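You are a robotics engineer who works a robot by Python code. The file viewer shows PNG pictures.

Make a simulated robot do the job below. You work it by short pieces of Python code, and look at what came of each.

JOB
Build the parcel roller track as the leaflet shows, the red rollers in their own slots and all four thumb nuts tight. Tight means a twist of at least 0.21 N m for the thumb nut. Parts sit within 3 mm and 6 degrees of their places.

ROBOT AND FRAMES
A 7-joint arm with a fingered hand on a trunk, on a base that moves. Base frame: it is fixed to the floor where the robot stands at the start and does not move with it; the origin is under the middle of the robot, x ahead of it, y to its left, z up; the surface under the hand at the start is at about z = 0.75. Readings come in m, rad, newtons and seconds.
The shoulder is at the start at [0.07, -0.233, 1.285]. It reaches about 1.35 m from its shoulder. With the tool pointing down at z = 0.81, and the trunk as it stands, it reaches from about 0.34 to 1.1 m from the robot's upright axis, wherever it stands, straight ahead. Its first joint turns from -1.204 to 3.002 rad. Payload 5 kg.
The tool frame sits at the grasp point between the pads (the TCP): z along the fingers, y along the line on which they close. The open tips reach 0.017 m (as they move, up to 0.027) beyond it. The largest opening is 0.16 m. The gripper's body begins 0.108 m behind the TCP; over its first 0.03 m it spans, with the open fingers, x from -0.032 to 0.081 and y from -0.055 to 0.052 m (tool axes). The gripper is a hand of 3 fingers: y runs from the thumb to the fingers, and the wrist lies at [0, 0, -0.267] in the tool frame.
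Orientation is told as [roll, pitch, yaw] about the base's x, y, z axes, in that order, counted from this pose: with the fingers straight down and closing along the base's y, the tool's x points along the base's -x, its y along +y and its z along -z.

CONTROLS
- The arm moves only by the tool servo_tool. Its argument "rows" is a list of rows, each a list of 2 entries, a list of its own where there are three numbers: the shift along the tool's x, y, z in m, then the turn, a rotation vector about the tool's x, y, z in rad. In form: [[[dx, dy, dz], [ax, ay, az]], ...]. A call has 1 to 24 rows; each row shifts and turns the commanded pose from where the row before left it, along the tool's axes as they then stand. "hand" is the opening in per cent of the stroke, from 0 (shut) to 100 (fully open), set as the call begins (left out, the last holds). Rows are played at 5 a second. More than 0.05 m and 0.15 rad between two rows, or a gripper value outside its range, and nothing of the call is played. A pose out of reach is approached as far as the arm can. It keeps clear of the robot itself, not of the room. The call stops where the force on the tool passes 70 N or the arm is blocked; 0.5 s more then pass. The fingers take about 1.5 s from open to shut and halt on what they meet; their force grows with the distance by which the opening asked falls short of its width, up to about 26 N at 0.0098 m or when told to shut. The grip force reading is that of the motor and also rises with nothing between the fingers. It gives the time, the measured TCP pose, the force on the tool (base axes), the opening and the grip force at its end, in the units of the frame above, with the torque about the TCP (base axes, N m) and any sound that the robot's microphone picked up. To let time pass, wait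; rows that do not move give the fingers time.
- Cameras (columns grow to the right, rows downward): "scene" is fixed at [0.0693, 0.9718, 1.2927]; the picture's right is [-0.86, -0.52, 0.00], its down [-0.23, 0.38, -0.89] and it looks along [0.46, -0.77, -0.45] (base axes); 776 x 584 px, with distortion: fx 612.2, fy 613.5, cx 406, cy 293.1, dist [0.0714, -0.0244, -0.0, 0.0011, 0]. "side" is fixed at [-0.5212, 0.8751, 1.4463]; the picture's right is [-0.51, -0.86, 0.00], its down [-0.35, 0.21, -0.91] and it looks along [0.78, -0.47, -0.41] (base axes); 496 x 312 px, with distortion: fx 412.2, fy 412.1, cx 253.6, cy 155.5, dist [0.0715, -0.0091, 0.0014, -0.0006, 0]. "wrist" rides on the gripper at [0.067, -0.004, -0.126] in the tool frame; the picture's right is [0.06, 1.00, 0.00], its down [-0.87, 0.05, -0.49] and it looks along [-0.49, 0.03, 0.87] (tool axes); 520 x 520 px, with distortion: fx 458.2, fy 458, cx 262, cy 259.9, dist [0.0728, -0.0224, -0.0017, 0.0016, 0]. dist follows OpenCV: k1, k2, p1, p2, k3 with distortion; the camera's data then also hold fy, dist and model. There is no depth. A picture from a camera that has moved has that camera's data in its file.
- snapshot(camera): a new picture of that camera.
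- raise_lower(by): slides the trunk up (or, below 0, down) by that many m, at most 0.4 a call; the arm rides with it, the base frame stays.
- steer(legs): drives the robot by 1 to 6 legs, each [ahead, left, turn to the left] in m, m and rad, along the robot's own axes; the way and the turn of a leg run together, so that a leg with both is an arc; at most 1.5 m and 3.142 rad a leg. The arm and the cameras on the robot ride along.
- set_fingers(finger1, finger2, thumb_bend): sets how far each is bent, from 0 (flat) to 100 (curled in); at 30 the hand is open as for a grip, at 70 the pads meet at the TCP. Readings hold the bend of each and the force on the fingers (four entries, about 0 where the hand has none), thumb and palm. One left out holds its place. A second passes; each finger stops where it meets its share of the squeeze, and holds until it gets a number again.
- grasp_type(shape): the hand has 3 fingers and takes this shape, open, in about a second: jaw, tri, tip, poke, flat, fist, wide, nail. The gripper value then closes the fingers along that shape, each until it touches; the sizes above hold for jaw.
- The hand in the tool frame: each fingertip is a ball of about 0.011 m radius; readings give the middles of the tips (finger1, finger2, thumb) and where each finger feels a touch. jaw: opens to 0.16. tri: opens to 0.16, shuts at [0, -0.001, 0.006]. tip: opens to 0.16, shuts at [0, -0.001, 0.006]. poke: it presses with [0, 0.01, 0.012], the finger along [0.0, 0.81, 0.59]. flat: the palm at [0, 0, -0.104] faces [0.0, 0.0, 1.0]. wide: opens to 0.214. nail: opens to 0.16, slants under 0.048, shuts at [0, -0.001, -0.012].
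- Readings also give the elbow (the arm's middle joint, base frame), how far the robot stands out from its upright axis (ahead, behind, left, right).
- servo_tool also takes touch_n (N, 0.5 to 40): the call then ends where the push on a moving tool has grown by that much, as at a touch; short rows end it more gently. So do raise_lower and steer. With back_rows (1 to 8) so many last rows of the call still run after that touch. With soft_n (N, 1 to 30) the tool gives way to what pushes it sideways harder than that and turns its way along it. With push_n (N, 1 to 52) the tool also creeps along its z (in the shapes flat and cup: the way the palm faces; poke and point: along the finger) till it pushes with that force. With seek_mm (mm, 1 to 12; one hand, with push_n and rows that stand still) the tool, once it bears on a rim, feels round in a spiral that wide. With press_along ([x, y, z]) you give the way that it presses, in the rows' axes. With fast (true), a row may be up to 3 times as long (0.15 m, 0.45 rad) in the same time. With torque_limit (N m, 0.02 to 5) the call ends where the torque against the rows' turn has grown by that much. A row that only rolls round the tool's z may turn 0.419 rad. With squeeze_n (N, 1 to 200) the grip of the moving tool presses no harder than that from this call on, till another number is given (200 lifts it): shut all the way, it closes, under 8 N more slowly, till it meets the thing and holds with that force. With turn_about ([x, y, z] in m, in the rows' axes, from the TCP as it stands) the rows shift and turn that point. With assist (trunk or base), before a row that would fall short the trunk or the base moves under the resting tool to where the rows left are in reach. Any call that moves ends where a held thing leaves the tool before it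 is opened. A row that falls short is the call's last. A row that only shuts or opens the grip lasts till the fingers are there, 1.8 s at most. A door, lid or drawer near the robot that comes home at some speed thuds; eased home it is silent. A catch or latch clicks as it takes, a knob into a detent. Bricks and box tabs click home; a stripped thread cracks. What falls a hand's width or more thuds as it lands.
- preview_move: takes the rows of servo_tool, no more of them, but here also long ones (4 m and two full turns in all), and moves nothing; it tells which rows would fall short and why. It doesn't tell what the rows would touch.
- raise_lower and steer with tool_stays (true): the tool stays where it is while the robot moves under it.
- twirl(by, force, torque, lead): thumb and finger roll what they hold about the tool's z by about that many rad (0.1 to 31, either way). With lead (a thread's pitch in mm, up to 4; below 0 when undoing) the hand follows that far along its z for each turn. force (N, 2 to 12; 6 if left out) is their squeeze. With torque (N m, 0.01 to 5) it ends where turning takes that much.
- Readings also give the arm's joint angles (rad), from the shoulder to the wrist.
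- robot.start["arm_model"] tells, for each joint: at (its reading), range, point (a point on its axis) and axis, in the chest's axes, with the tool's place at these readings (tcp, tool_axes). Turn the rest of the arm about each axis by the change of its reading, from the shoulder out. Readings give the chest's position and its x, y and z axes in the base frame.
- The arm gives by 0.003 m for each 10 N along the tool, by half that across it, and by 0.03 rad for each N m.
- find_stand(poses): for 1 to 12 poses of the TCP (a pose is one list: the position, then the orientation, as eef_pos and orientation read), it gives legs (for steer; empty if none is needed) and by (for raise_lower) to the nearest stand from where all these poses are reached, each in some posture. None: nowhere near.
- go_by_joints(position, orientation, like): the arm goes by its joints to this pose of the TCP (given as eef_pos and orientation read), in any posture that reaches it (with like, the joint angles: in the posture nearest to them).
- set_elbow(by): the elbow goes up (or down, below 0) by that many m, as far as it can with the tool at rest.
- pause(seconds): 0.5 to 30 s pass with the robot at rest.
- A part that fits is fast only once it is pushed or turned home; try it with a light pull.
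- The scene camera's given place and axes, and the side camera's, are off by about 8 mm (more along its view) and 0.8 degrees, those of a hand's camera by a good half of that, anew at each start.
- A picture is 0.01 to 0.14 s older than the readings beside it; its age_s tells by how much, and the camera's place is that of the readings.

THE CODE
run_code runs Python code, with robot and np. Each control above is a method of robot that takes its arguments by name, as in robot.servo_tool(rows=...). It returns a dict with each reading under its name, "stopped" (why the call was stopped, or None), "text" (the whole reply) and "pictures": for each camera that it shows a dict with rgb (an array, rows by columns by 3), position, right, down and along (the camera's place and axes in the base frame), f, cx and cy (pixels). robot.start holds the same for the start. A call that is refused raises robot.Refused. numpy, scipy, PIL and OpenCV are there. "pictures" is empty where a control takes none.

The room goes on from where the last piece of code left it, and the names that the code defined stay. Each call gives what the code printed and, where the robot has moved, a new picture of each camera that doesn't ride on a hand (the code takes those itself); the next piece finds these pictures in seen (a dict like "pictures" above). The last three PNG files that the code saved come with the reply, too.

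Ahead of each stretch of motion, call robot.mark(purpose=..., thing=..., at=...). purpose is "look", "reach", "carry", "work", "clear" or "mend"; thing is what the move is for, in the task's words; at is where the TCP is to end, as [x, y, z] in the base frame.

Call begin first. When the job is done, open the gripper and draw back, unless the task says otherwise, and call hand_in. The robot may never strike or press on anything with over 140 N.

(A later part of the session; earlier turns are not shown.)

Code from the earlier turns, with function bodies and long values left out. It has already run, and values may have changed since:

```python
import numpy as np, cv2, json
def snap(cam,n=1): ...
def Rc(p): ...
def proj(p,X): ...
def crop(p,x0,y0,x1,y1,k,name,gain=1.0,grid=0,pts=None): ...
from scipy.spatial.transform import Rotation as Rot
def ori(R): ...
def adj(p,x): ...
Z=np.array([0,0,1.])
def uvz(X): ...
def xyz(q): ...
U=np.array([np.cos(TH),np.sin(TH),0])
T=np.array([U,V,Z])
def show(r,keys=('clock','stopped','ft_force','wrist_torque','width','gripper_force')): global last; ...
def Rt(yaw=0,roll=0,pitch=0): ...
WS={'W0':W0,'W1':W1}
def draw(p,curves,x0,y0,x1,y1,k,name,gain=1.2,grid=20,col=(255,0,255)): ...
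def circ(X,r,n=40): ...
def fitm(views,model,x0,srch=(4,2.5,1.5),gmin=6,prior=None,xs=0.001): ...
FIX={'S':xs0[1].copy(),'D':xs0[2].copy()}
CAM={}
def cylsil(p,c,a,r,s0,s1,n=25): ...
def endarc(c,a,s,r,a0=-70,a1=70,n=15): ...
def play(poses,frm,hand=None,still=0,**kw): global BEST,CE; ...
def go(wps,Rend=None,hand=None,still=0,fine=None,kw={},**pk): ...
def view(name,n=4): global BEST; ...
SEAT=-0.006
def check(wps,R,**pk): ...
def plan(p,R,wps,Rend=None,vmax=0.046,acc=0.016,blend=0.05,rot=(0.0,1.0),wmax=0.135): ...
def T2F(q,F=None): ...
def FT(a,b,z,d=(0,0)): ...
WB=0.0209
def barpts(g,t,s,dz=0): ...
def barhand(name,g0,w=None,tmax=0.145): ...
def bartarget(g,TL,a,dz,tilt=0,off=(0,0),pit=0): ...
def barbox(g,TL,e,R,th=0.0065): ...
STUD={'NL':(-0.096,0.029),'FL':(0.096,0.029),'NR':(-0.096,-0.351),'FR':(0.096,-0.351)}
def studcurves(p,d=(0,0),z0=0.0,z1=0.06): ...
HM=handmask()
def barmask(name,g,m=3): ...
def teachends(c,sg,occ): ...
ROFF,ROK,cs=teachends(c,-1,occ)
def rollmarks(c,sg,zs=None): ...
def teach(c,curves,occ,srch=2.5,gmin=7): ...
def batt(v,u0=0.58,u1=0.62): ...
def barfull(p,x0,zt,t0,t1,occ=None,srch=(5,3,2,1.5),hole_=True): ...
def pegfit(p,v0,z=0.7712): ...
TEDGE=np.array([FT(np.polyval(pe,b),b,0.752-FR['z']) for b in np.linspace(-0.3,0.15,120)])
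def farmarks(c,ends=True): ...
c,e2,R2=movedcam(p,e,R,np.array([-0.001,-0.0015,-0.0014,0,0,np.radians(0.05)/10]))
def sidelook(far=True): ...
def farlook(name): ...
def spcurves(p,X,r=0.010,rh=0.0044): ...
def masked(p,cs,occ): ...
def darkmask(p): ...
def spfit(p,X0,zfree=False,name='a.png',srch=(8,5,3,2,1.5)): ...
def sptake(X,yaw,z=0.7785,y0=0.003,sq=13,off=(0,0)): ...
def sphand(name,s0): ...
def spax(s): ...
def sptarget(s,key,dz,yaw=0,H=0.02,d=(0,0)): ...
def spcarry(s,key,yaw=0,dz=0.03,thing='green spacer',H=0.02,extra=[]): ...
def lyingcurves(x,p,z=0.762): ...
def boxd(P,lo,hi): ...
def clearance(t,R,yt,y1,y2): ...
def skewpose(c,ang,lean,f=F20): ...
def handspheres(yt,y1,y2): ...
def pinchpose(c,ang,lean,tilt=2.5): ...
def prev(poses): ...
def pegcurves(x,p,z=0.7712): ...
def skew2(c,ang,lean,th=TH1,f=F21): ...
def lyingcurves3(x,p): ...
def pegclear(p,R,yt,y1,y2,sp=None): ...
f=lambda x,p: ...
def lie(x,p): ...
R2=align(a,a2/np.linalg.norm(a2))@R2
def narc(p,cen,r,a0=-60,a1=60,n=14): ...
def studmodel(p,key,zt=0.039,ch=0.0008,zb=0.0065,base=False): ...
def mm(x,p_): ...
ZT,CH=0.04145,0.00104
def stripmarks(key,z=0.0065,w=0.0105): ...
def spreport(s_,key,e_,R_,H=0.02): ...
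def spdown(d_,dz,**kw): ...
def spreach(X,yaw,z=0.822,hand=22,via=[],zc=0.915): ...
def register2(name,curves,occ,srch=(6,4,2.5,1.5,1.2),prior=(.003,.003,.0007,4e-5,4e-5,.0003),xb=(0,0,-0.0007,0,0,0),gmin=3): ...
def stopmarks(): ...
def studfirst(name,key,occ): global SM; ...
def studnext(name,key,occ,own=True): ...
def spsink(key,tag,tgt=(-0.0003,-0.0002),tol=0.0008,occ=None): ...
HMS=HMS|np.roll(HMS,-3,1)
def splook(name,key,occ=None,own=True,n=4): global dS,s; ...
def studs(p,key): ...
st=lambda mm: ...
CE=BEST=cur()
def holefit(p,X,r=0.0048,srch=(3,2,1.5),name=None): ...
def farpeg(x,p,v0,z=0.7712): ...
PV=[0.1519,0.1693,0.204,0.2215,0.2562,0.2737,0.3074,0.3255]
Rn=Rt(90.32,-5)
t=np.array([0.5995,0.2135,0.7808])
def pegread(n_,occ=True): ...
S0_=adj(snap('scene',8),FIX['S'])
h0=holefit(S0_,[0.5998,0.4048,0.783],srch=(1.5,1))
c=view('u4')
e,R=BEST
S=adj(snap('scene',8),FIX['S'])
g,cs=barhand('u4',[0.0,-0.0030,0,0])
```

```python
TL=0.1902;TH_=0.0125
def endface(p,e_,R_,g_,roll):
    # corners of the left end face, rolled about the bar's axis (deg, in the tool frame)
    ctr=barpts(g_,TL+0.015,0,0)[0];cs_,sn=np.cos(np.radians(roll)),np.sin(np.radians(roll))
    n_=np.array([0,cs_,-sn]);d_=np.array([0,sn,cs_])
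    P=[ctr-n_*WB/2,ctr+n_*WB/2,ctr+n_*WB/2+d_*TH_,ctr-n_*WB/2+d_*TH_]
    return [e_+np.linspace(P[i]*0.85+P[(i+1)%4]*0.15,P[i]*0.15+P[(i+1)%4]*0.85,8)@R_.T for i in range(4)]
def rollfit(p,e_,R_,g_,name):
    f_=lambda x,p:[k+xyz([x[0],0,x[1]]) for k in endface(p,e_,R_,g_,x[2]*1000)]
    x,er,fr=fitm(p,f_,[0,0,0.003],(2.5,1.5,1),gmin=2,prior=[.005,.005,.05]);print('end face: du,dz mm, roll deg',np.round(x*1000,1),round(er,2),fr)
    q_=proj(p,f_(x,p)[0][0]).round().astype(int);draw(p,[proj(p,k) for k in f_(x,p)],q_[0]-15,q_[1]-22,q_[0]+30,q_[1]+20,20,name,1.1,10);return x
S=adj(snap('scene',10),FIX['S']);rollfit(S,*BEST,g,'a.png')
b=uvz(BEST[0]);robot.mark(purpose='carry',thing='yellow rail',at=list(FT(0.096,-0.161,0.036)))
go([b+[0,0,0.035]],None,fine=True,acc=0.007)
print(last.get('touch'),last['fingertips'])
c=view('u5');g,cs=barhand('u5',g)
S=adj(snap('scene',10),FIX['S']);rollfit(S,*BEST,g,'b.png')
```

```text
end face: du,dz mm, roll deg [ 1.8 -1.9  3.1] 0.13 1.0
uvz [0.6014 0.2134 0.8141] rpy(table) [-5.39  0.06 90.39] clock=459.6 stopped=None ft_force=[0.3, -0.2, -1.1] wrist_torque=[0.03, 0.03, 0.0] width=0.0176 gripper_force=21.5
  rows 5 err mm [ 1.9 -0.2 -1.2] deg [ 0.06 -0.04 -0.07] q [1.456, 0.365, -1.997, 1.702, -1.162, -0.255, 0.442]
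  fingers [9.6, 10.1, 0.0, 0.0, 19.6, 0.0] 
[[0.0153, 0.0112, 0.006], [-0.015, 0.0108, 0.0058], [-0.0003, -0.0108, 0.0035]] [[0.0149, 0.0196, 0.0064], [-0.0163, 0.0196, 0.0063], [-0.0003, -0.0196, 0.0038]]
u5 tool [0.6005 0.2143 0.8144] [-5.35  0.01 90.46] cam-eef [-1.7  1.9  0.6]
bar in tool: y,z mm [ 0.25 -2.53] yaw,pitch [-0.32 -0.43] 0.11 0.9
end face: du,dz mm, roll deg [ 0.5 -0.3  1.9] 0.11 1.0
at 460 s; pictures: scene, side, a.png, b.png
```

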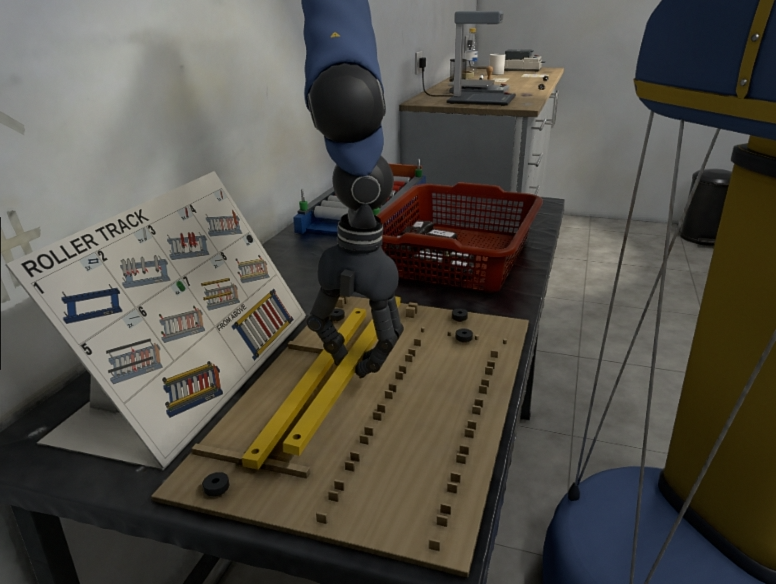

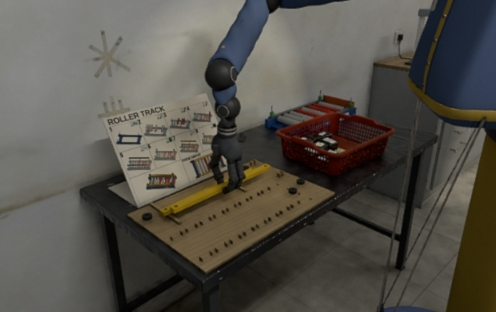

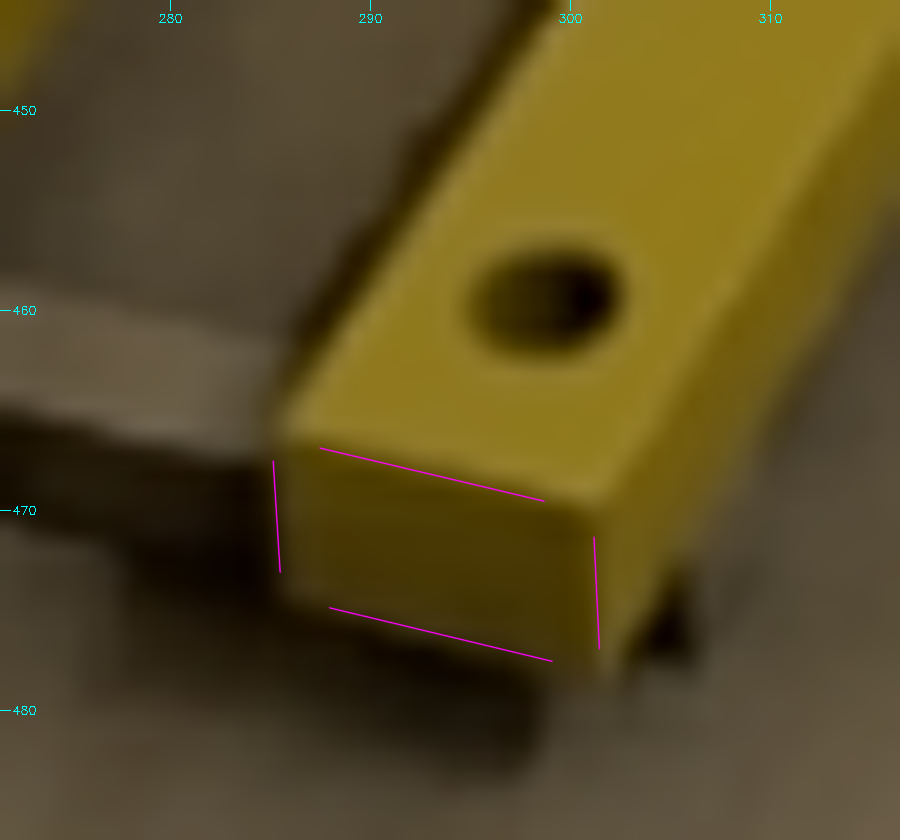

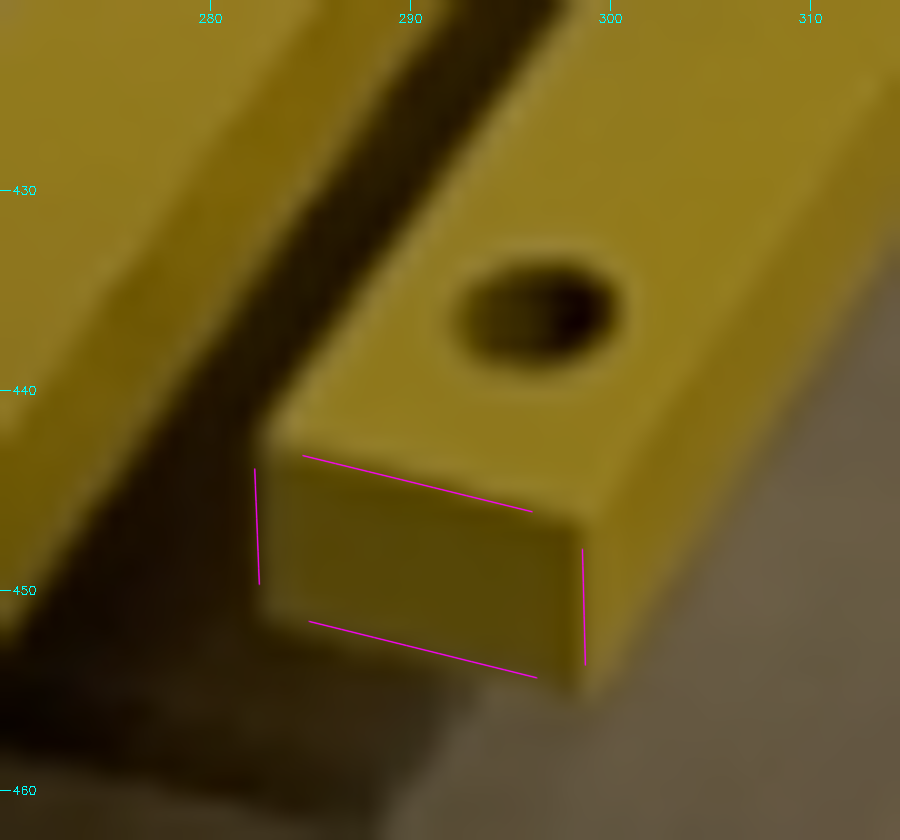

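```python
NOC=np.zeros((520,520),bool)
polyo=np.array([(0,540),(120,490),(130,450),(260,435),(330,408),(420,450),(420,520),(330,600),(330,660),(250,690),(70,785),(40,860),(45,960),(20,1040),(0,1040)])
polyf=np.array([(590,400),(640,335),(760,362),(850,360),(935,400),(1040,490),(1040,1040),(865,1040),(860,890),(700,730),(700,680),(570,600),(580,530),(640,512),(600,460)])
HMO=cv2.dilate(cv2.fillPoly(np.zeros((520,520),np.uint8),[(polyo/2).astype(np.int32),(polyf/2).astype(np.int32)],1),np.ones((7,7),np.uint8))>0
def fullstud(p,key):
    c_=lambda z:FT(*STUD[key],z)
    return cylsil(p,c_(0),Z,0.004,0.046,0.058,12)+[narc(p,c_(ZT),0.004),narc(p,c_(0.06-CH),0.004),circ(c_(0.06),0.004-CH,30)]
EDG={};REND={}
for key,n_,sg in(('FL','p4',1),('FR','r4',1),('NL','n4',-1),('NR','t4',-1),('FL','p0',1),('FR','r0',1),('NL','n0',-1),('NR','t0',-1)):
    aft=n_[1]=='4';occ=HMO if aft else HMS
    c_,e_,R_,pts=register2(n_,fullstud(CAM[n_],key) if aft else studs(CAM[n_],key),occ)
    occ=occ.copy();b0=STUD[key][1];sb=-1 if key[1]=='L' else 1;o=[]
    for s_ in(-1,1):
        m=teach(c_,[np.linspace(FT(sg*0.096+s_*0.0105,b0+sb*0.016,0.0065),FT(sg*0.096+s_*0.0105,b0+sb*0.065,0.0065),30)],occ,srch=4,gmin=4)
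        if m:
            P=m[0];P=c_['position']+(P-c_['position'])*((0.801-c_['position'][2])/(P[:,2:]-c_['position'][2]));F_=np.array([T2F(uvz(k)) for k in P]);o.append((s_,np.round(1000*(F_[:,0].mean()-sg*0.096),2),round(F_[:,1].mean(),3),len(P)))
    rm=rollmarks(c_,sg);oo=[]
    for i in range(8):
        m=teach(c_,[rm[3*i+2]],occ,srch=3,gmin=5)
        if m:
            d_=m[0][len(m[0])//2];k=np.argmin(np.linalg.norm(rm[3*i+2]-d_,axis=1));oo.append((i,np.round(1000*uvz(d_-rm[3*i+2][k])[[0,2]],2).tolist()))
    print(key,n_,'strip edges',o,'roller ends',oo)
print(ROFF,ROK,SEAT)
```

```text
register: shift mm [-0.82  0.45 -0.53] rot deg [0.    0.001 0.   ] res 0.2 n 82
FL p4 strip edges [(-1, np.float64(-9.81), np.float64(-0.012), 30)] roller ends [(0, [-0.73, -0.22]), (1, [-0.56, -0.19])]
register: shift mm [ 0.48  0.18 -0.55] rot deg [-0.     0.001 -0.   ] res 0.29 n 82
FR r4 strip edges [(-1, np.float64(-9.51), np.float64(-0.304), 20)] roller ends [(7, [-0.19, -0.05])]
register: shift mm [ 0.6  -0.22 -0.35] rot deg [ 0.     0.001 -0.   ] res 0.3 n 82
NL n4 strip edges [(-1, np.float64(-9.56), np.float64(-0.012), 29)] roller ends []
register: shift mm [ 0.73 -0.08 -0.83] rot deg [-0.     0.001 -0.   ] res 0.32 n 82
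NR t4 strip edges [(-1, np.float64(-9.64), np.float64(-0.301), 12)] roller ends []
register: shift mm [-0.57  0.08 -0.67] rot deg [-0.     0.001  0.   ] res 0.14 n 56
FL p0 strip edges [(-1, np.float64(-10.0), np.float64(-0.025), 14), (1, np.float64(11.07), np.float64(-0.012), 30)] roller ends [(0, [-0.92, -0.18]), (1, [-0.72, -0.17]), (2, [0.89, 0.21])]
register: shift mm [ 0.48  0.28 -0.65] rot deg [-0.  0. -0.] res 0.1 n 38
FR r0 strip edges [(-1, np.float64(-9.57), np.float64(-0.31), 30)] roller ends [(5, [0.03, 0.01]), (6, [0.09, 0.03]), (7, [-0.32, -0.07])]
register: shift mm [ 0.25 -0.41 -0.92] rot deg [-0.     0.001  0.036] res 0.22 n 101
NL n0 strip edges [(-1, np.float64(-9.6), np.float64(-0.011), 29), (1, np.float64(11.63), np.float64(-0.012), 30)] roller ends [(0, [-0.45, -0.18]), (1, [-0.42, -0.18]), (2, [1.01, 0.37])]
register: shift mm [ 0.62 -0.09 -0.79] rot deg [-0.     0.     0.015] res 0.22 n 89
NR t0 strip edges [(-1, np.float64(-9.95), np.float64(-0.318), 20)] roller ends [(5, [-0.3, -0.1])]
[-0.0011  0.0016  0.      0.      0.0008  0.0009  0.      0.    ] [ True  True False False  True  True False False] -0.006
at 460 s; pictures: none, as the robot has not moved
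```

```python
print(uvz(TEDGE[0]),uvz(TEDGE[-1]))
FM=[];TE=[];sh=xyz([-0.0005,0,0])
for key,n_ in(('FL','p0'),('FR','r0')):
    c_,e_,R_,pts=register2(n_,studs(CAM[n_],key),HMS);rm=rollmarks(c_,1)
    for i in range(8):
        m=teach(c_,[rm[3*i+2]],HMS,srch=3,gmin=5)
        if m:
            d_=m[0][len(m[0])//2];k=np.argmin(np.linalg.norm(rm[3*i+2]-d_,axis=1));FM.append((i,ROFF[i]+uvz(d_-rm[3*i+2][k])[0]-0.0005))
    te=np.array([k for k in np.linspace(TEDGE[0]+(TEDGE[0]-TEDGE[-1]),TEDGE[-1]+(TEDGE[-1]-TEDGE[0]),600)]);q_=proj(c_,te);cc=(te-c_['position'])@Rc(c_).T
    m=(np.abs(cc[:,0])<0.55*cc[:,2])&(uvz(te)[:,1]>-0.86);qq=np.clip(q_.round().astype(int),0,519);m&=~HMS[qq[:,1],qq[:,0]]
    idx=np.where(m)[0];segs=np.split(idx,np.where(np.diff(idx)>1)[0]+1)
    for sg_ in segs:
        if len(sg_)>8:
            mm_=teach(c_,[te[sg_]],HMS,srch=4,gmin=5)
            if mm_:
                P=mm_[0];zt=TEDGE[0][2];P=c_['position']+(P-c_['position'])*((zt-c_['position'][2])/(P[:,2:]-c_['position'][2]));U_=uvz(P).mean(0)
                ref=np.interp(U_[1],uvz(te)[:,1][np.argsort(uvz(te)[:,1])],uvz(te)[:,0][np.argsort(uvz(te)[:,1])]);print(key,'table edge',U_,'vs old',round((U_[0]-ref)*1000,2),len(P));TE.append(U_)
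print(FM)
t,Rn=bartarget(g,TL,0.096,0.06+TH_+0.013,-7);t=uvz(t);print(t,np.degrees(ori(T@Rn)))
b=uvz(BEST[0]);wps=[(b[0],b[1],0.925),(0.70,-0.27,0.925),(t[0]-0.012,t[1]+0.005,0.915),t+[-0.004,0,0]];pk=dict(acc=0.014,vmax=0.049,blend=[0.07,0.15,0.03],rot=(0.2,0.8))
ps=plan(*CE,[xyz(w) for w in wps],Rn,**pk);print(len(ps));print(np.round([uvz(P_) for P_,_ in ps],3).tolist())
```

```text
[ 1.0308 -0.7526  0.752 ] [ 1.0309 -0.3025  0.752 ]
register: shift mm [-0.57  0.08 -0.67] rot deg [-0.     0.001  0.   ] res 0.14 n 56
FL table edge [ 1.0335 -0.525   0.752 ] vs old 2.62 46
FL table edge [ 1.0335 -0.2677  0.752 ] vs old 2.65 16
register: shift mm [ 0.48  0.28 -0.65] rot deg [-0.  0. -0.] res 0.1 n 38
FR table edge [ 1.0337 -0.6462  0.752 ] vs old 2.81 12
[(0, np.float64(-0.0025476082663349895)), (1, np.float64(0.000351962122175483)), (2, np.float64(0.00038863146036111724)), (5, np.float64(0.0003961153783092339)), (6, np.float64(-0.0004066500756473118)), (7, np.float64(-0.0008238543109246623))]
[ 0.9764 -0.6133  0.8775] [-6.9989  0.4701 89.7798]
25
[[0.6, 0.214, 0.825], [0.6, 0.214, 0.848], [0.601, 0.21, 0.884], [0.607, 0.181, 0.919], [0.617, 0.135, 0.925], [0.626, 0.089, 0.925], [0.636, 0.042, 0.925], [0.645, -0.004, 0.925], [0.655, -0.05, 0.925], [0.664, -0.097, 0.925], [0.674, -0.143, 0.925], [0.687, -0.189, 0.925], [0.703, -0.233, 0.924], [0.722, -0.277, 0.924], [0.745, -0.318, 0.923], [0.77, -0.358, 0.922], [0.799, -0.396, 0.921], [0.828, -0.433, 0.92], [0.857, -0.471, 0.919], [0.886, -0.508, 0.918], [0.915, -0.545, 0.917], [0.944, -0.583, 0.916], [0.964, -0.607, 0.904], [0.971, -0.612, 0.885], [0.972, -0.613, 0.878]]
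at 460 s; pictures: none, as the robot has not moved
```

```python
ROFF_F=np.array([-0.0025,0.00035,0.0004,0,0.0008-0.0009,0.0004,-0.0004,-0.0008]);ROK_F=[1,1,1,0,1,1,1,1]
def farmarks2(c):
    ax=FT(1,0,0)-FT(0,0,0);o=[]
    for i in range(8):
        cen=FT(0,-i*0.046,SEAT+0.0013);dd=T2F(uvz(c['position']))-T2F(uvz(cen));an=np.degrees(np.arctan2(dd[1],dd[2]))
        sl=cylsil(c,cen,ax,0.015,0.035,0.072,14);bb=[T2F(uvz(s_[0]))[1] for s_ in sl]
        o+=sl if i>=3 else [sl[int(np.argmax(bb))]]
        if ROK_F[i]:o+=[endarc(cen+ax*ROFF_F[i],ax,0.077,0.0147,an-50,an+40,20)]
    return o
ROLL=1.0
def railreport(a,e_,R_):
    o=[];dn=np.array([0,np.sin(np.radians(ROLL)),np.cos(np.radians(ROLL))])*TH_
    for n,t_,b_ in(('left',TL,0.029),('right',TL-0.38,-0.351)):
        q_=T2F(uvz(e_+R_@(barpts(g,t_,0,0)[0]+dn)))-[a,b_,0.06];o.append(q_);print('  ',n,'hole bottom - stud top (a,b,z) mm',np.round(1000*q_,2))
    return np.array(o)
def raillook(name,a,mk,n=4):
    global g,e2,R2,oR
    p_=view(name,n);e_,R_=WS[name]['tool']
    g1,cs_=barhand(name,g)
    def m(x,p): return [e_+barpts([x[0],g1[1],x[1],g1[3]],np.linspace(t0,t1,n),s_*(WB/2+x[2]+x[3]*t0*10))@R_.T for s_ in(-1,1) for t0,t1,n in((-0.06,-0.027,50),(0.03,0.145,70))]
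    g=g1.copy()
    c_,e2,R2,pts=register2(name,mk(p_),HM|barmask(name,g,3),prior=(.003,.003,.0007,4e-5,4e-5,.0001))
    draw(c_,[[q_] for q_ in pts]+[proj(p_,k) for k in cs_],60,0,520,520,2,'a.png',1.4)
    oR=railreport(a,e2,R2);return oR
def railside(far=True,side=True):
    S_=adj(snap('scene',12),FIX['S'])
    draw(S_,[proj(S_,k) for k in barbox(g,TL,e2,R2,TH_)+studcurves(S_,z0=0.03)],*((285,135,375,215) if far else (345,140,435,215)),11,'b.png',1.6,10)
    crop(S_,*((285,135,375,215) if far else (345,140,435,215)),11,'c.png',1.6,10);return S_
pk['blend']=[0.08,0.2,0.035]
robot.mark(purpose='carry',thing='yellow rail',at=list(FT(0.096,-0.161,0.036)))
if check(wps,Rn,**pk):
    go(wps,Rn,fine=False,**pk);print(last.get('touch'),last['fingertips'])
    raillook('v0',0.096,farmarks2);S=railside()
```

```text
preview: every row is in reach
uvz [ 0.9746 -0.6113  0.8778] rpy(table) [-6.59  0.52 89.94] clock=465.6 stopped=None ft_force=[-0.4, 0.3, -1.1] wrist_torque=[-0.03, 0.03, 0.0] width=0.0181 gripper_force=22.1
  rows 25 err mm [2.2 2.  0.3] deg [-0.04  0.41  0.15] q [1.545, 1.63, -2.009, 1.485, -1.012, -0.035, -1.016]
  fingers [9.6, 10.1, 0.0, 0.0, 19.6, 0.0] 
[[0.015, 0.0115, 0.0057], [-0.0149, 0.0108, 0.0062], [0.0, -0.0101, 0.004]] [[0.0149, 0.0196, 0.0064], [-0.0149, 0.0178, 0.0061], [-0.0003, -0.0196, 0.0038]]
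v0 tool [ 0.9744 -0.6108  0.8777] [-6.59  0.51 89.96] cam-eef [-0.4  0.9 -0.2]
bar in tool: y,z mm [-0.18 -4.83] yaw,pitch [-0.34 -0.37] 0.09 0.88
register: shift mm [-1.74 -1.28 -0.41] rot deg [0.003 0.001 0.085] res 0.38 n 136
   left hole bottom - stud top (a,b,z) mm [-3.11  1.08 14.82]
   right hole bottom - stud top (a,b,z) mm [-1.57  1.08 15.51]
at 466 s; pictures: scene, side, a.png, b.png, c.png
```

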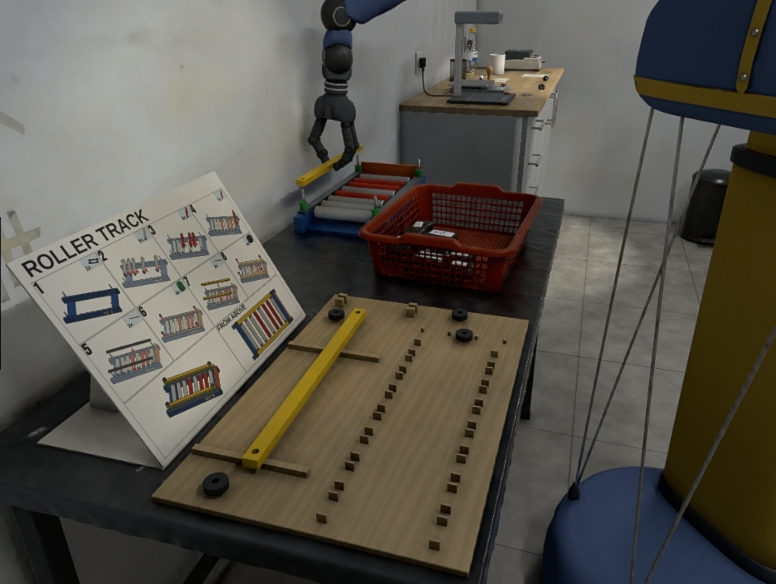

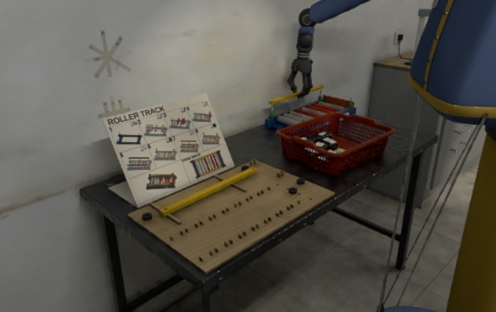

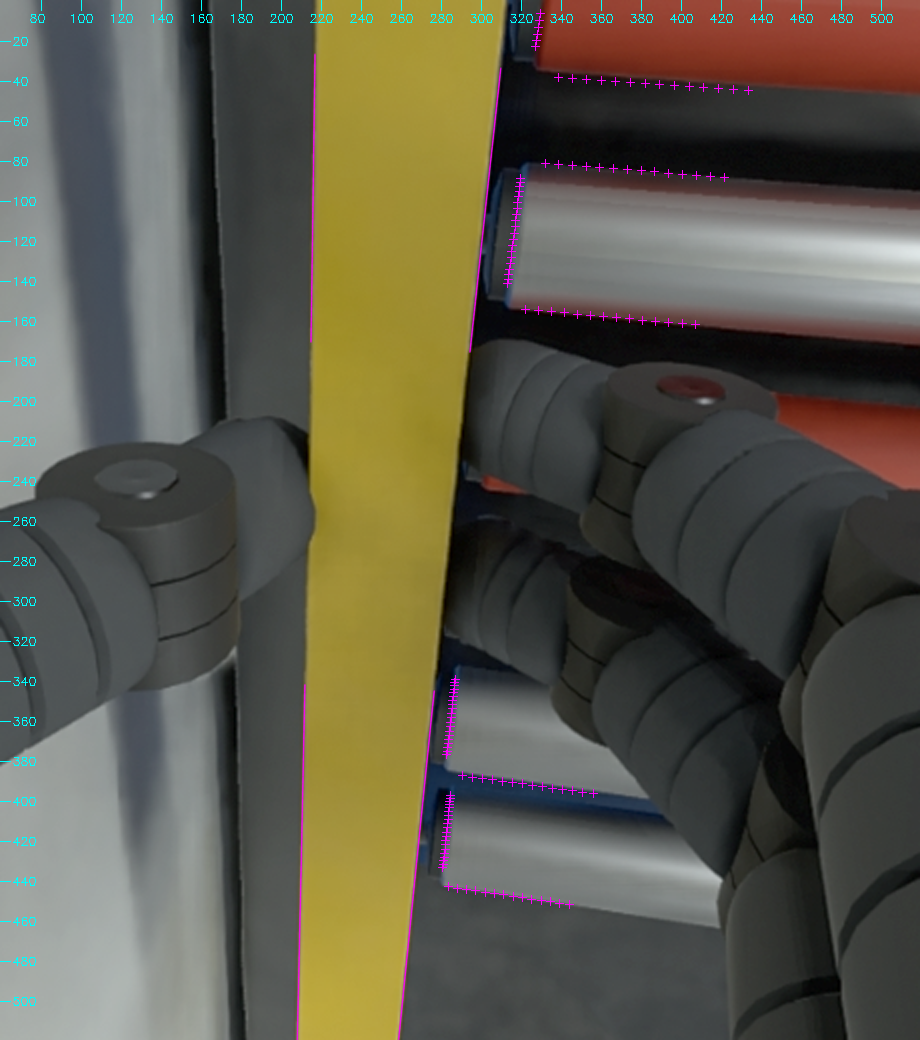

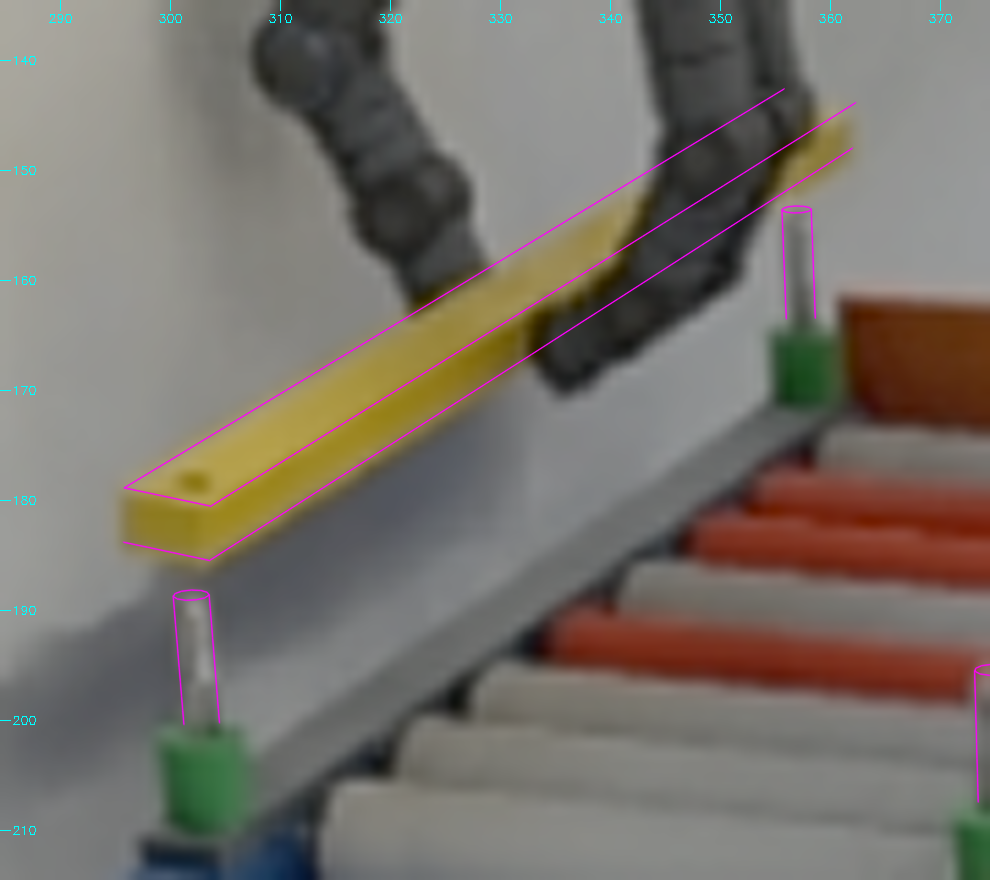

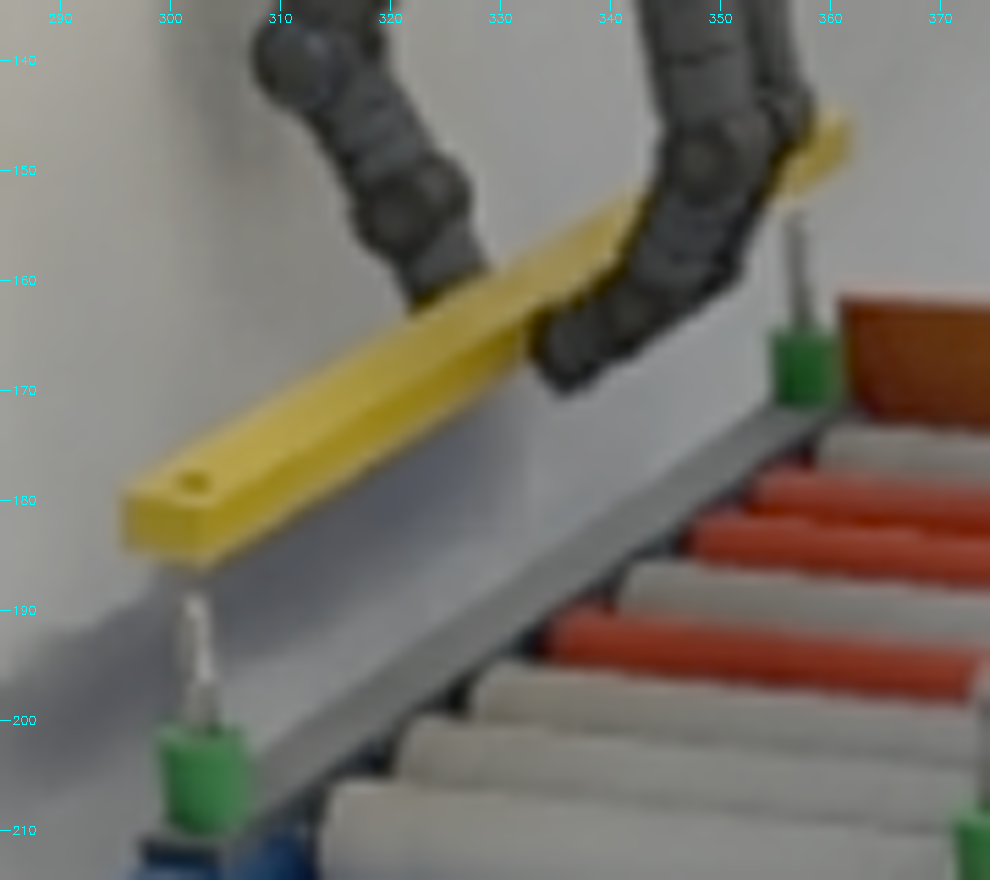

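```python
GZ,GP=-0.0028,np.radians(-0.40)/10
def raillook(name,a,mk,n=4):
    global g,e2,R2,oR
    p_=view(name,n);e_,R_=WS[name]['tool']
    g1,cs_=barhand(name,g)
    def m(x,p): return [e_+barpts([x[0],GZ,x[1],GP],np.linspace(t0,t1,n),s_*(WB/2+x[2]+x[3]*t0*10))@R_.T for s_ in(-1,1) for t0,t1,n in((-0.06,-0.027,50),(0.03,0.145,70))]
    x,er,fr=fitm(p_,m,[g1[0],g1[2],0,0],(3,2,1.5),gmin=2);g=np.array([x[0],GZ,x[1],GP]);print('   y',round(x[0]*1000,2),'yaw',np.degrees(x[1]*10).round(3),'extra half width',np.round(x[2:]*1000,2))
    c_,e2,R2,pts=register2(name,mk(p_),HM|barmask(name,g,4),prior=(.003,.003,.0007,4e-5,4e-5,.0001))
    draw(c_,[[q_] for q_ in pts]+[proj(p_,k) for k in cs_],60,0,520,520,2,'a.png',1.4)
    oR=railreport(a,e2,R2);return oR
def railmove(o,tg,k=1.0,n=None,**kw):
    """o, tg: hole offsets now and wanted (left,right); one smooth move"""
    e_,R_=BEST;d_=(np.array(tg)-o)*[k,k,1];m=d_.mean(0);w=Z*(-(d_[0,0]-d_[1,0])/0.38)+U*((d_[0,2]-d_[1,2])/0.38)
    mid=e_+R_@barpts(g,TL-0.19,0,TH_)[0];dR=Rot.from_rotvec(w).as_matrix();t_=uvz(mid+dR@(e_-mid)+xyz(m));b_=uvz(e_)
    wps=[t_] if b_[2]-t_[2]<0.008 else [np.r_[t_[:2],t_[2]+0.4*(b_[2]-t_[2])],t_]
    return go(wps,dR@R_,fine=True,acc=0.004,blend=0.004,rot=(0,0.7),**kw)
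raillook('v0',0.096,farmarks2)
railmove(oR,[[0,0.0003,0.002],[0,0.0003,0.005]])
raillook('v1',0.096,farmarks2);S=railside()
```

```text
v0 tool [ 0.9744 -0.6108  0.8777] [-6.59  0.51 89.96] cam-eef [-0.4  0.9 -0.2]
bar in tool: y,z mm [-0.18 -4.83] yaw,pitch [-0.34 -0.36] 0.09 0.88
   y -0.16 yaw -0.338 extra half width [ 0.18 -0.01]
register: shift mm [-1.73 -1.28 -0.41] rot deg [0.003 0.001 0.084] res 0.39 n 136
   left hole bottom - stud top (a,b,z) mm [-2.9   1.06 12.91]
   right hole bottom - stud top (a,b,z) mm [-1.35  1.07 13.38]
uvz [ 0.974  -0.612   0.8666] rpy(table) [-6.7   0.97 89.42] clock=466.7 stopped=None ft_force=[-0.2, -0.2, -1.4] wrist_torque=[-0.01, -0.03, 0.02] width=0.0181 gripper_force=22.1
  rows 3 err mm [-2.5 -0.5 -1.5] deg [-0.08 -0.11 -0.3 ] q [1.527, 1.616, -2.019, 1.477, -0.988, -0.038, -1.002]
  fingers [9.6, 10.1, 0.0, 0.1, 19.6, 0.1] 
v1 tool [ 0.9745 -0.6118  0.8664] [-6.74  0.98 89.47] cam-eef [ 1.   0.4 -0.4]
bar in tool: y,z mm [-0.22 -4.25] yaw,pitch [-0.31 -0.75] 0.09 0.88
   y -0.21 yaw -0.302 extra half width [0.15 0.08]
register: shift mm [-0.88 -1.07 -0.28] rot deg [0.004 0.001 0.08 ] res 0.3 n 145
   left hole bottom - stud top (a,b,z) mm [-0.39  0.2   0.18]
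   right hole bottom - stud top (a,b,z) mm [-1.87  0.22  3.78]
at 467 s; pictures: scene, side, a.png, b.png, c.png
```

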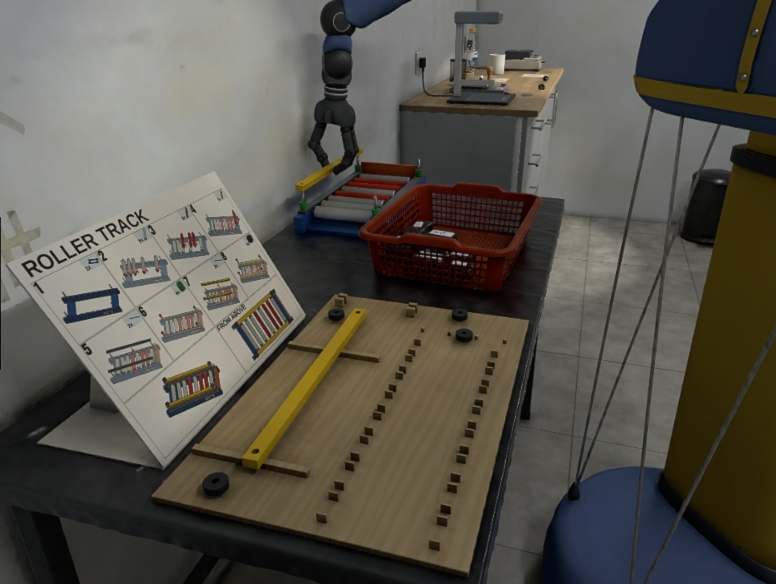

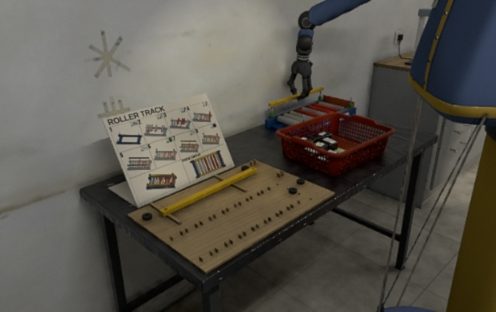

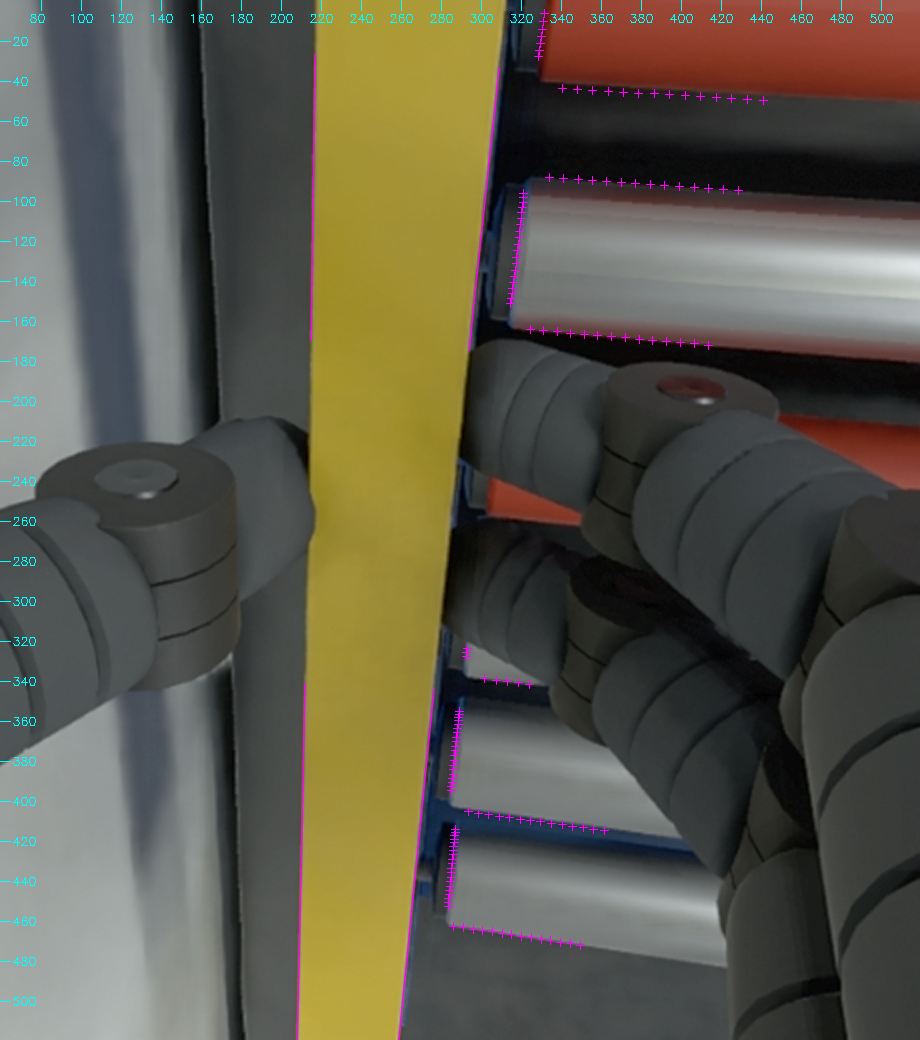

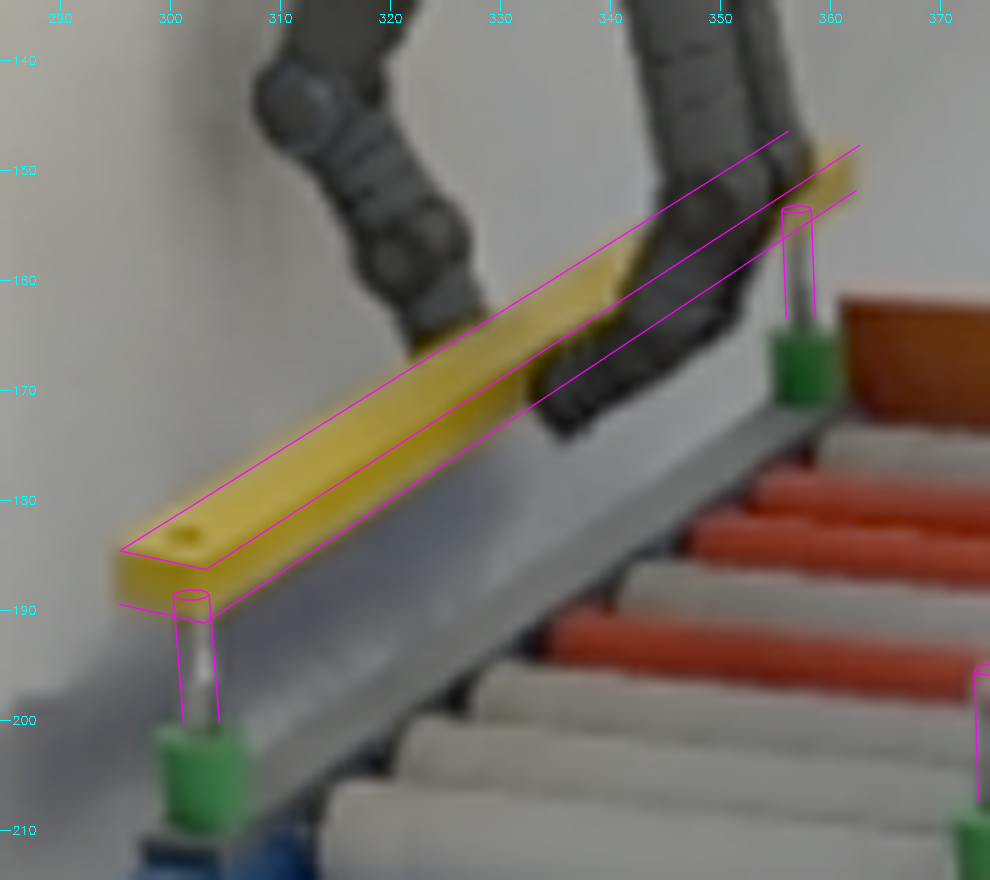

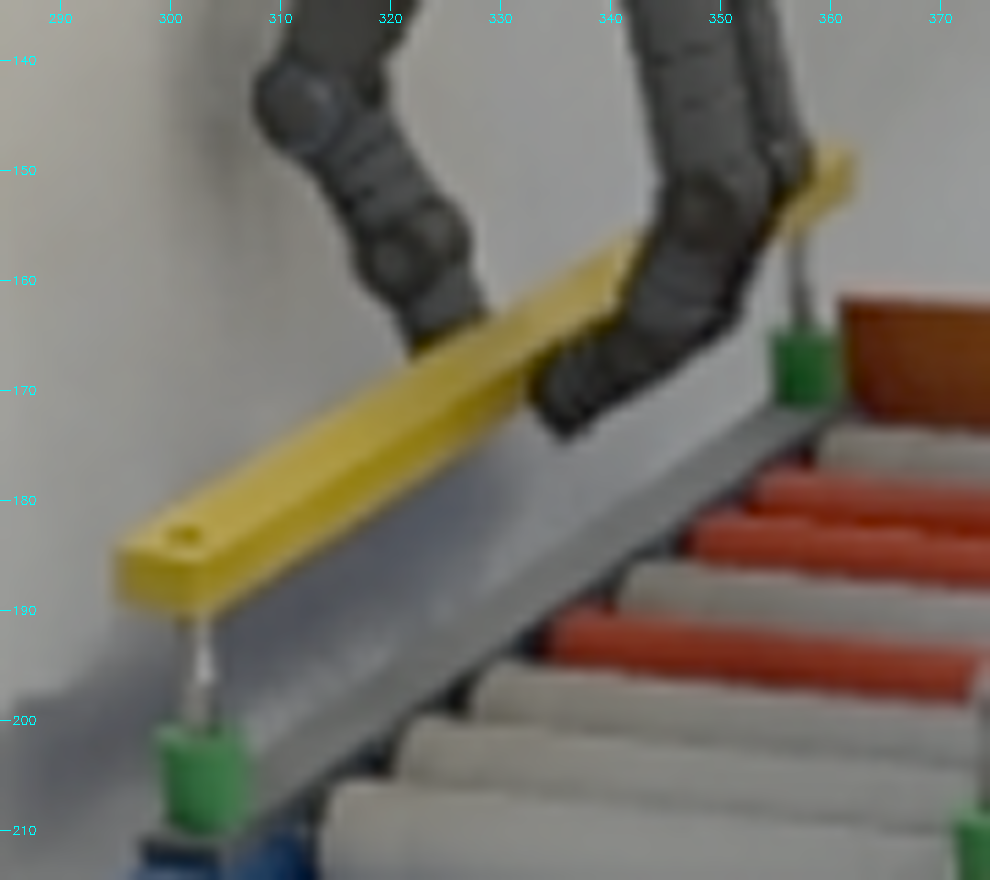

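```python
def hole_px(S_,X,rad=4):
    q_=proj(S_,X);x0,y0=q_.round().astype(int);im=S_['rgb'].astype(float)[...,0];sub=im[y0-2:y0+2,x0-3:x0+4]
    w=np.clip(np.percentile(sub,75)-sub-4,0,None);yy,xx=np.mgrid[y0-2:y0+2,x0-3:x0+4];return np.array([(w*xx).sum()/w.sum(),(w*yy).sum()/w.sum()]),q_
def scenecheck(S_,key,t_):
    X=e2+R2@barpts(g,t_,0)[0];m,q_=hole_px(S_,X);J=np.stack([(proj(S_,X+xyz(d_)*1e-3)-q_) for d_ in np.eye(3)],1)
    print('hole seen',m.round(2),'model',q_.round(2),'px per mm (u,v,z)',J.round(2).tolist())
    f_=lambda x,p:[k+xyz([x[0],0,x[1]]) for k in cylsil(p,FT(*STUD[key],0),Z,0.01,0.009,0.024,8)]
    x,er,fr=fitm(S_,f_,[0,0],(1.5,1),gmin=2,prior=[.003,.0001]);print('spacer du mm',np.round(x*1000,2),er)
S=adj(snap('scene',16),FIX['S']);scenecheck(S,'FL',TL)
rollfit(S,e2,R2,g,'a.png')
D=adj(snap('side',16),FIX['D']);draw(D,[proj(D,k) for k in barbox(g,TL,e2,R2,TH_)+studcurves(D,z0=0.03)],260,72,340,122,13,'c.png',1.6,10);crop(D,260,72,340,122,13,'b.png',1.6,10)
```

```text
hole seen [301.73 183.9 ] model [302.   183.72] px per mm (u,v,z) [[-0.37, -0.17, -0.03], [-0.03, 0.11, -0.4]]
spacer du mm [0.04 0.  ] 0.15744877673710062
end face: du,dz mm, roll deg [ 1.3  1.2 -0.2] 0.18 1.0
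at 467 s; pictures: a.png, c.png, b.png
```

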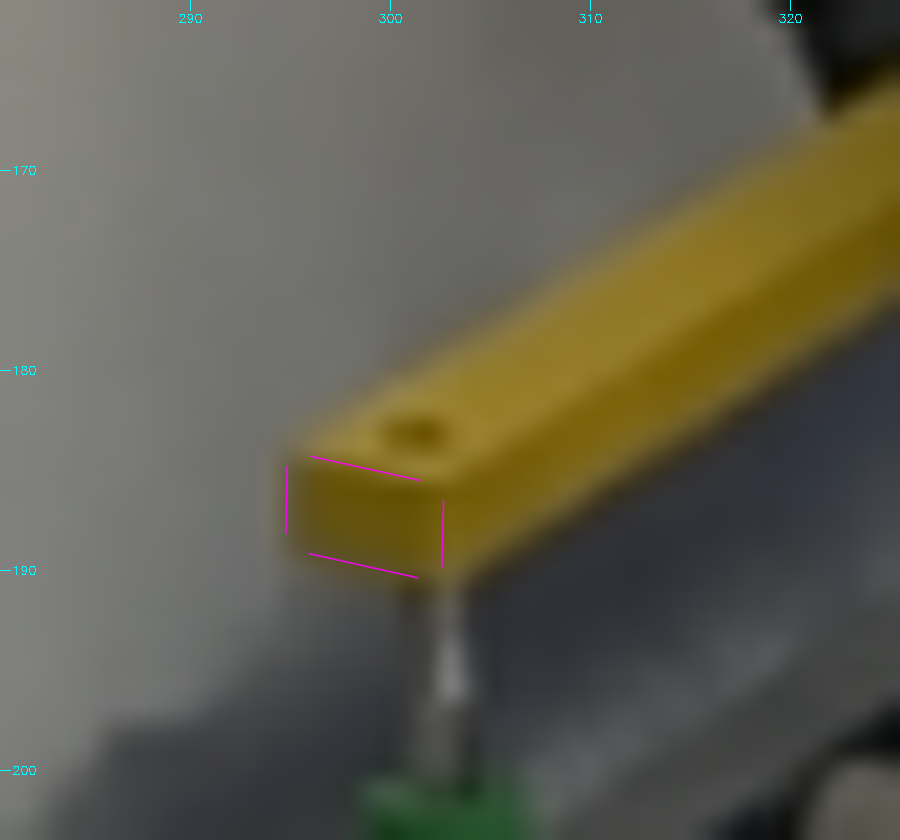

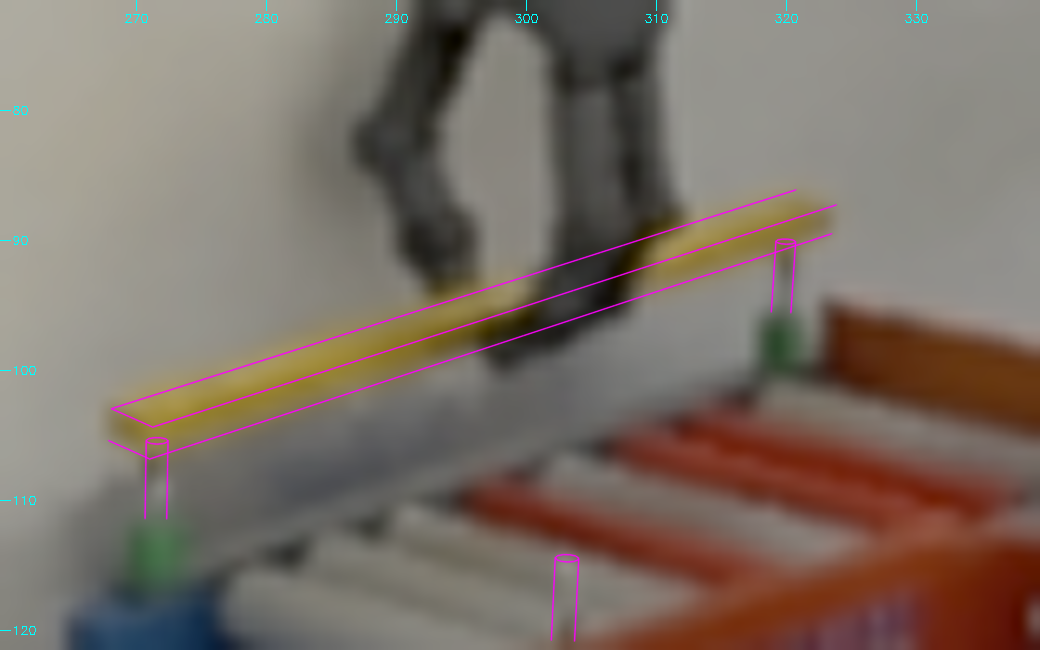

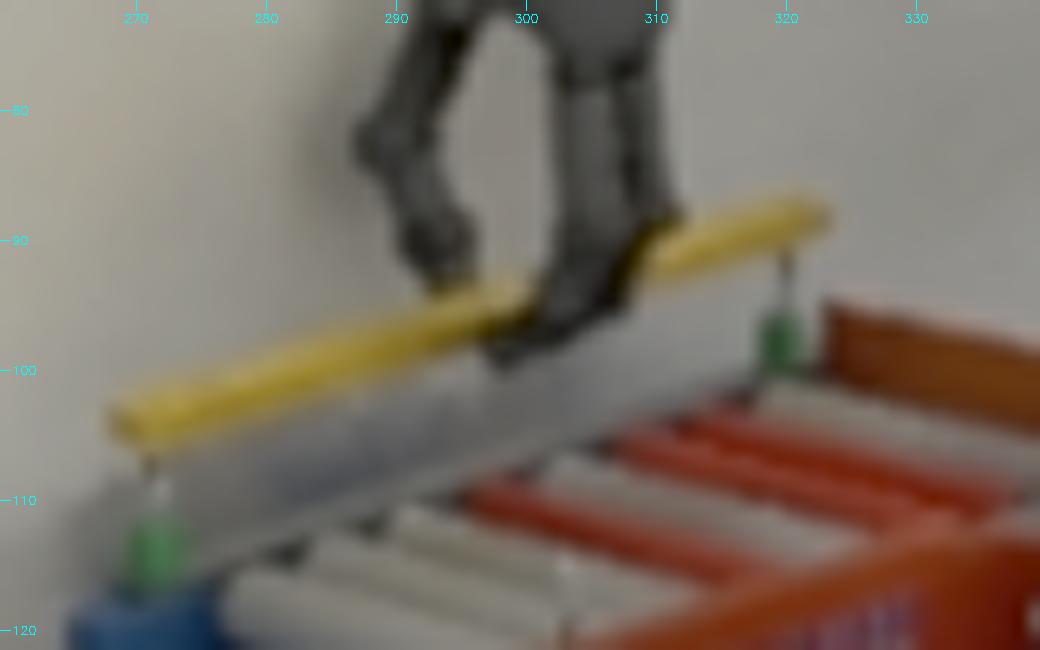

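```python
def sinkswing(piv_t,dmm,dz,da=0,db=0,n1=2,step=0.0017):
    e_,R_=BEST;piv=e_+R_@barpts(g,piv_t,0)[0];sg=1 if piv_t<TL-0.2 else -1;ps=[];n=max(n1,int(np.ceil(abs(dz)/step))+1)
    zs=np.r_[0.4,np.arange(1,n)+0.4];zs=zs/zs[-1]*dz
    for i in range(n):
        k=min(1,(i+1)/n1);dR=Rot.from_rotvec(Z*(-sg*dmm/380*k)).as_matrix();ps.append((piv+dR@(e_-piv)+xyz([da*k,db*k,zs[i]]),dR@R_))
    return play(ps,BEST)
sinkswing(TL,1.6,-0.007);print(last.get('touch'))
raillook('v2',0.096,farmarks2);S=railside()
```

```text
uvz [ 0.9754 -0.613   0.8604] rpy(table) [-6.65  1.09 89.88] clock=468.7 stopped=None ft_force=[-0.1, -0.5, -1.4] wrist_torque=[0.02, 0.01, -0.01] width=0.0178 gripper_force=21.7
  rows 6 err mm [ 0.1 -1.2  1. ] deg [-0.11  0.1   0.17] q [1.515, 1.609, -2.025, 1.468, -0.97, -0.031, -1.011]
  fingers [9.5, 9.5, 0.1, 0.0, 18.9, 0.1] 
[[0.0148, 0.0104, 0.0063], [-0.0151, 0.0102, 0.0066], [0.0001, -0.0108, 0.0047]]
v2 tool [ 0.9756 -0.6134  0.86  ] [-6.7   1.03 89.92] cam-eef [ 0.4 -0.7 -0.8]
bar in tool: y,z mm [-0.39 -4.36] yaw,pitch [-0.32 -0.84] 0.11 0.87
   y -0.38 yaw -0.319 extra half width [0.16 0.08]
register: shift mm [-1.66 -0.02 -1.01] rot deg [-0.     0.     0.116] res 0.41 n 137
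   left hole bottom - stud top (a,b,z) mm [-1.45 -0.28 -7.08]
   right hole bottom - stud top (a,b,z) mm [ 0.2  -0.25 -3.16]
at 469 s; pictures: scene, side, a.png, b.png, c.png
```

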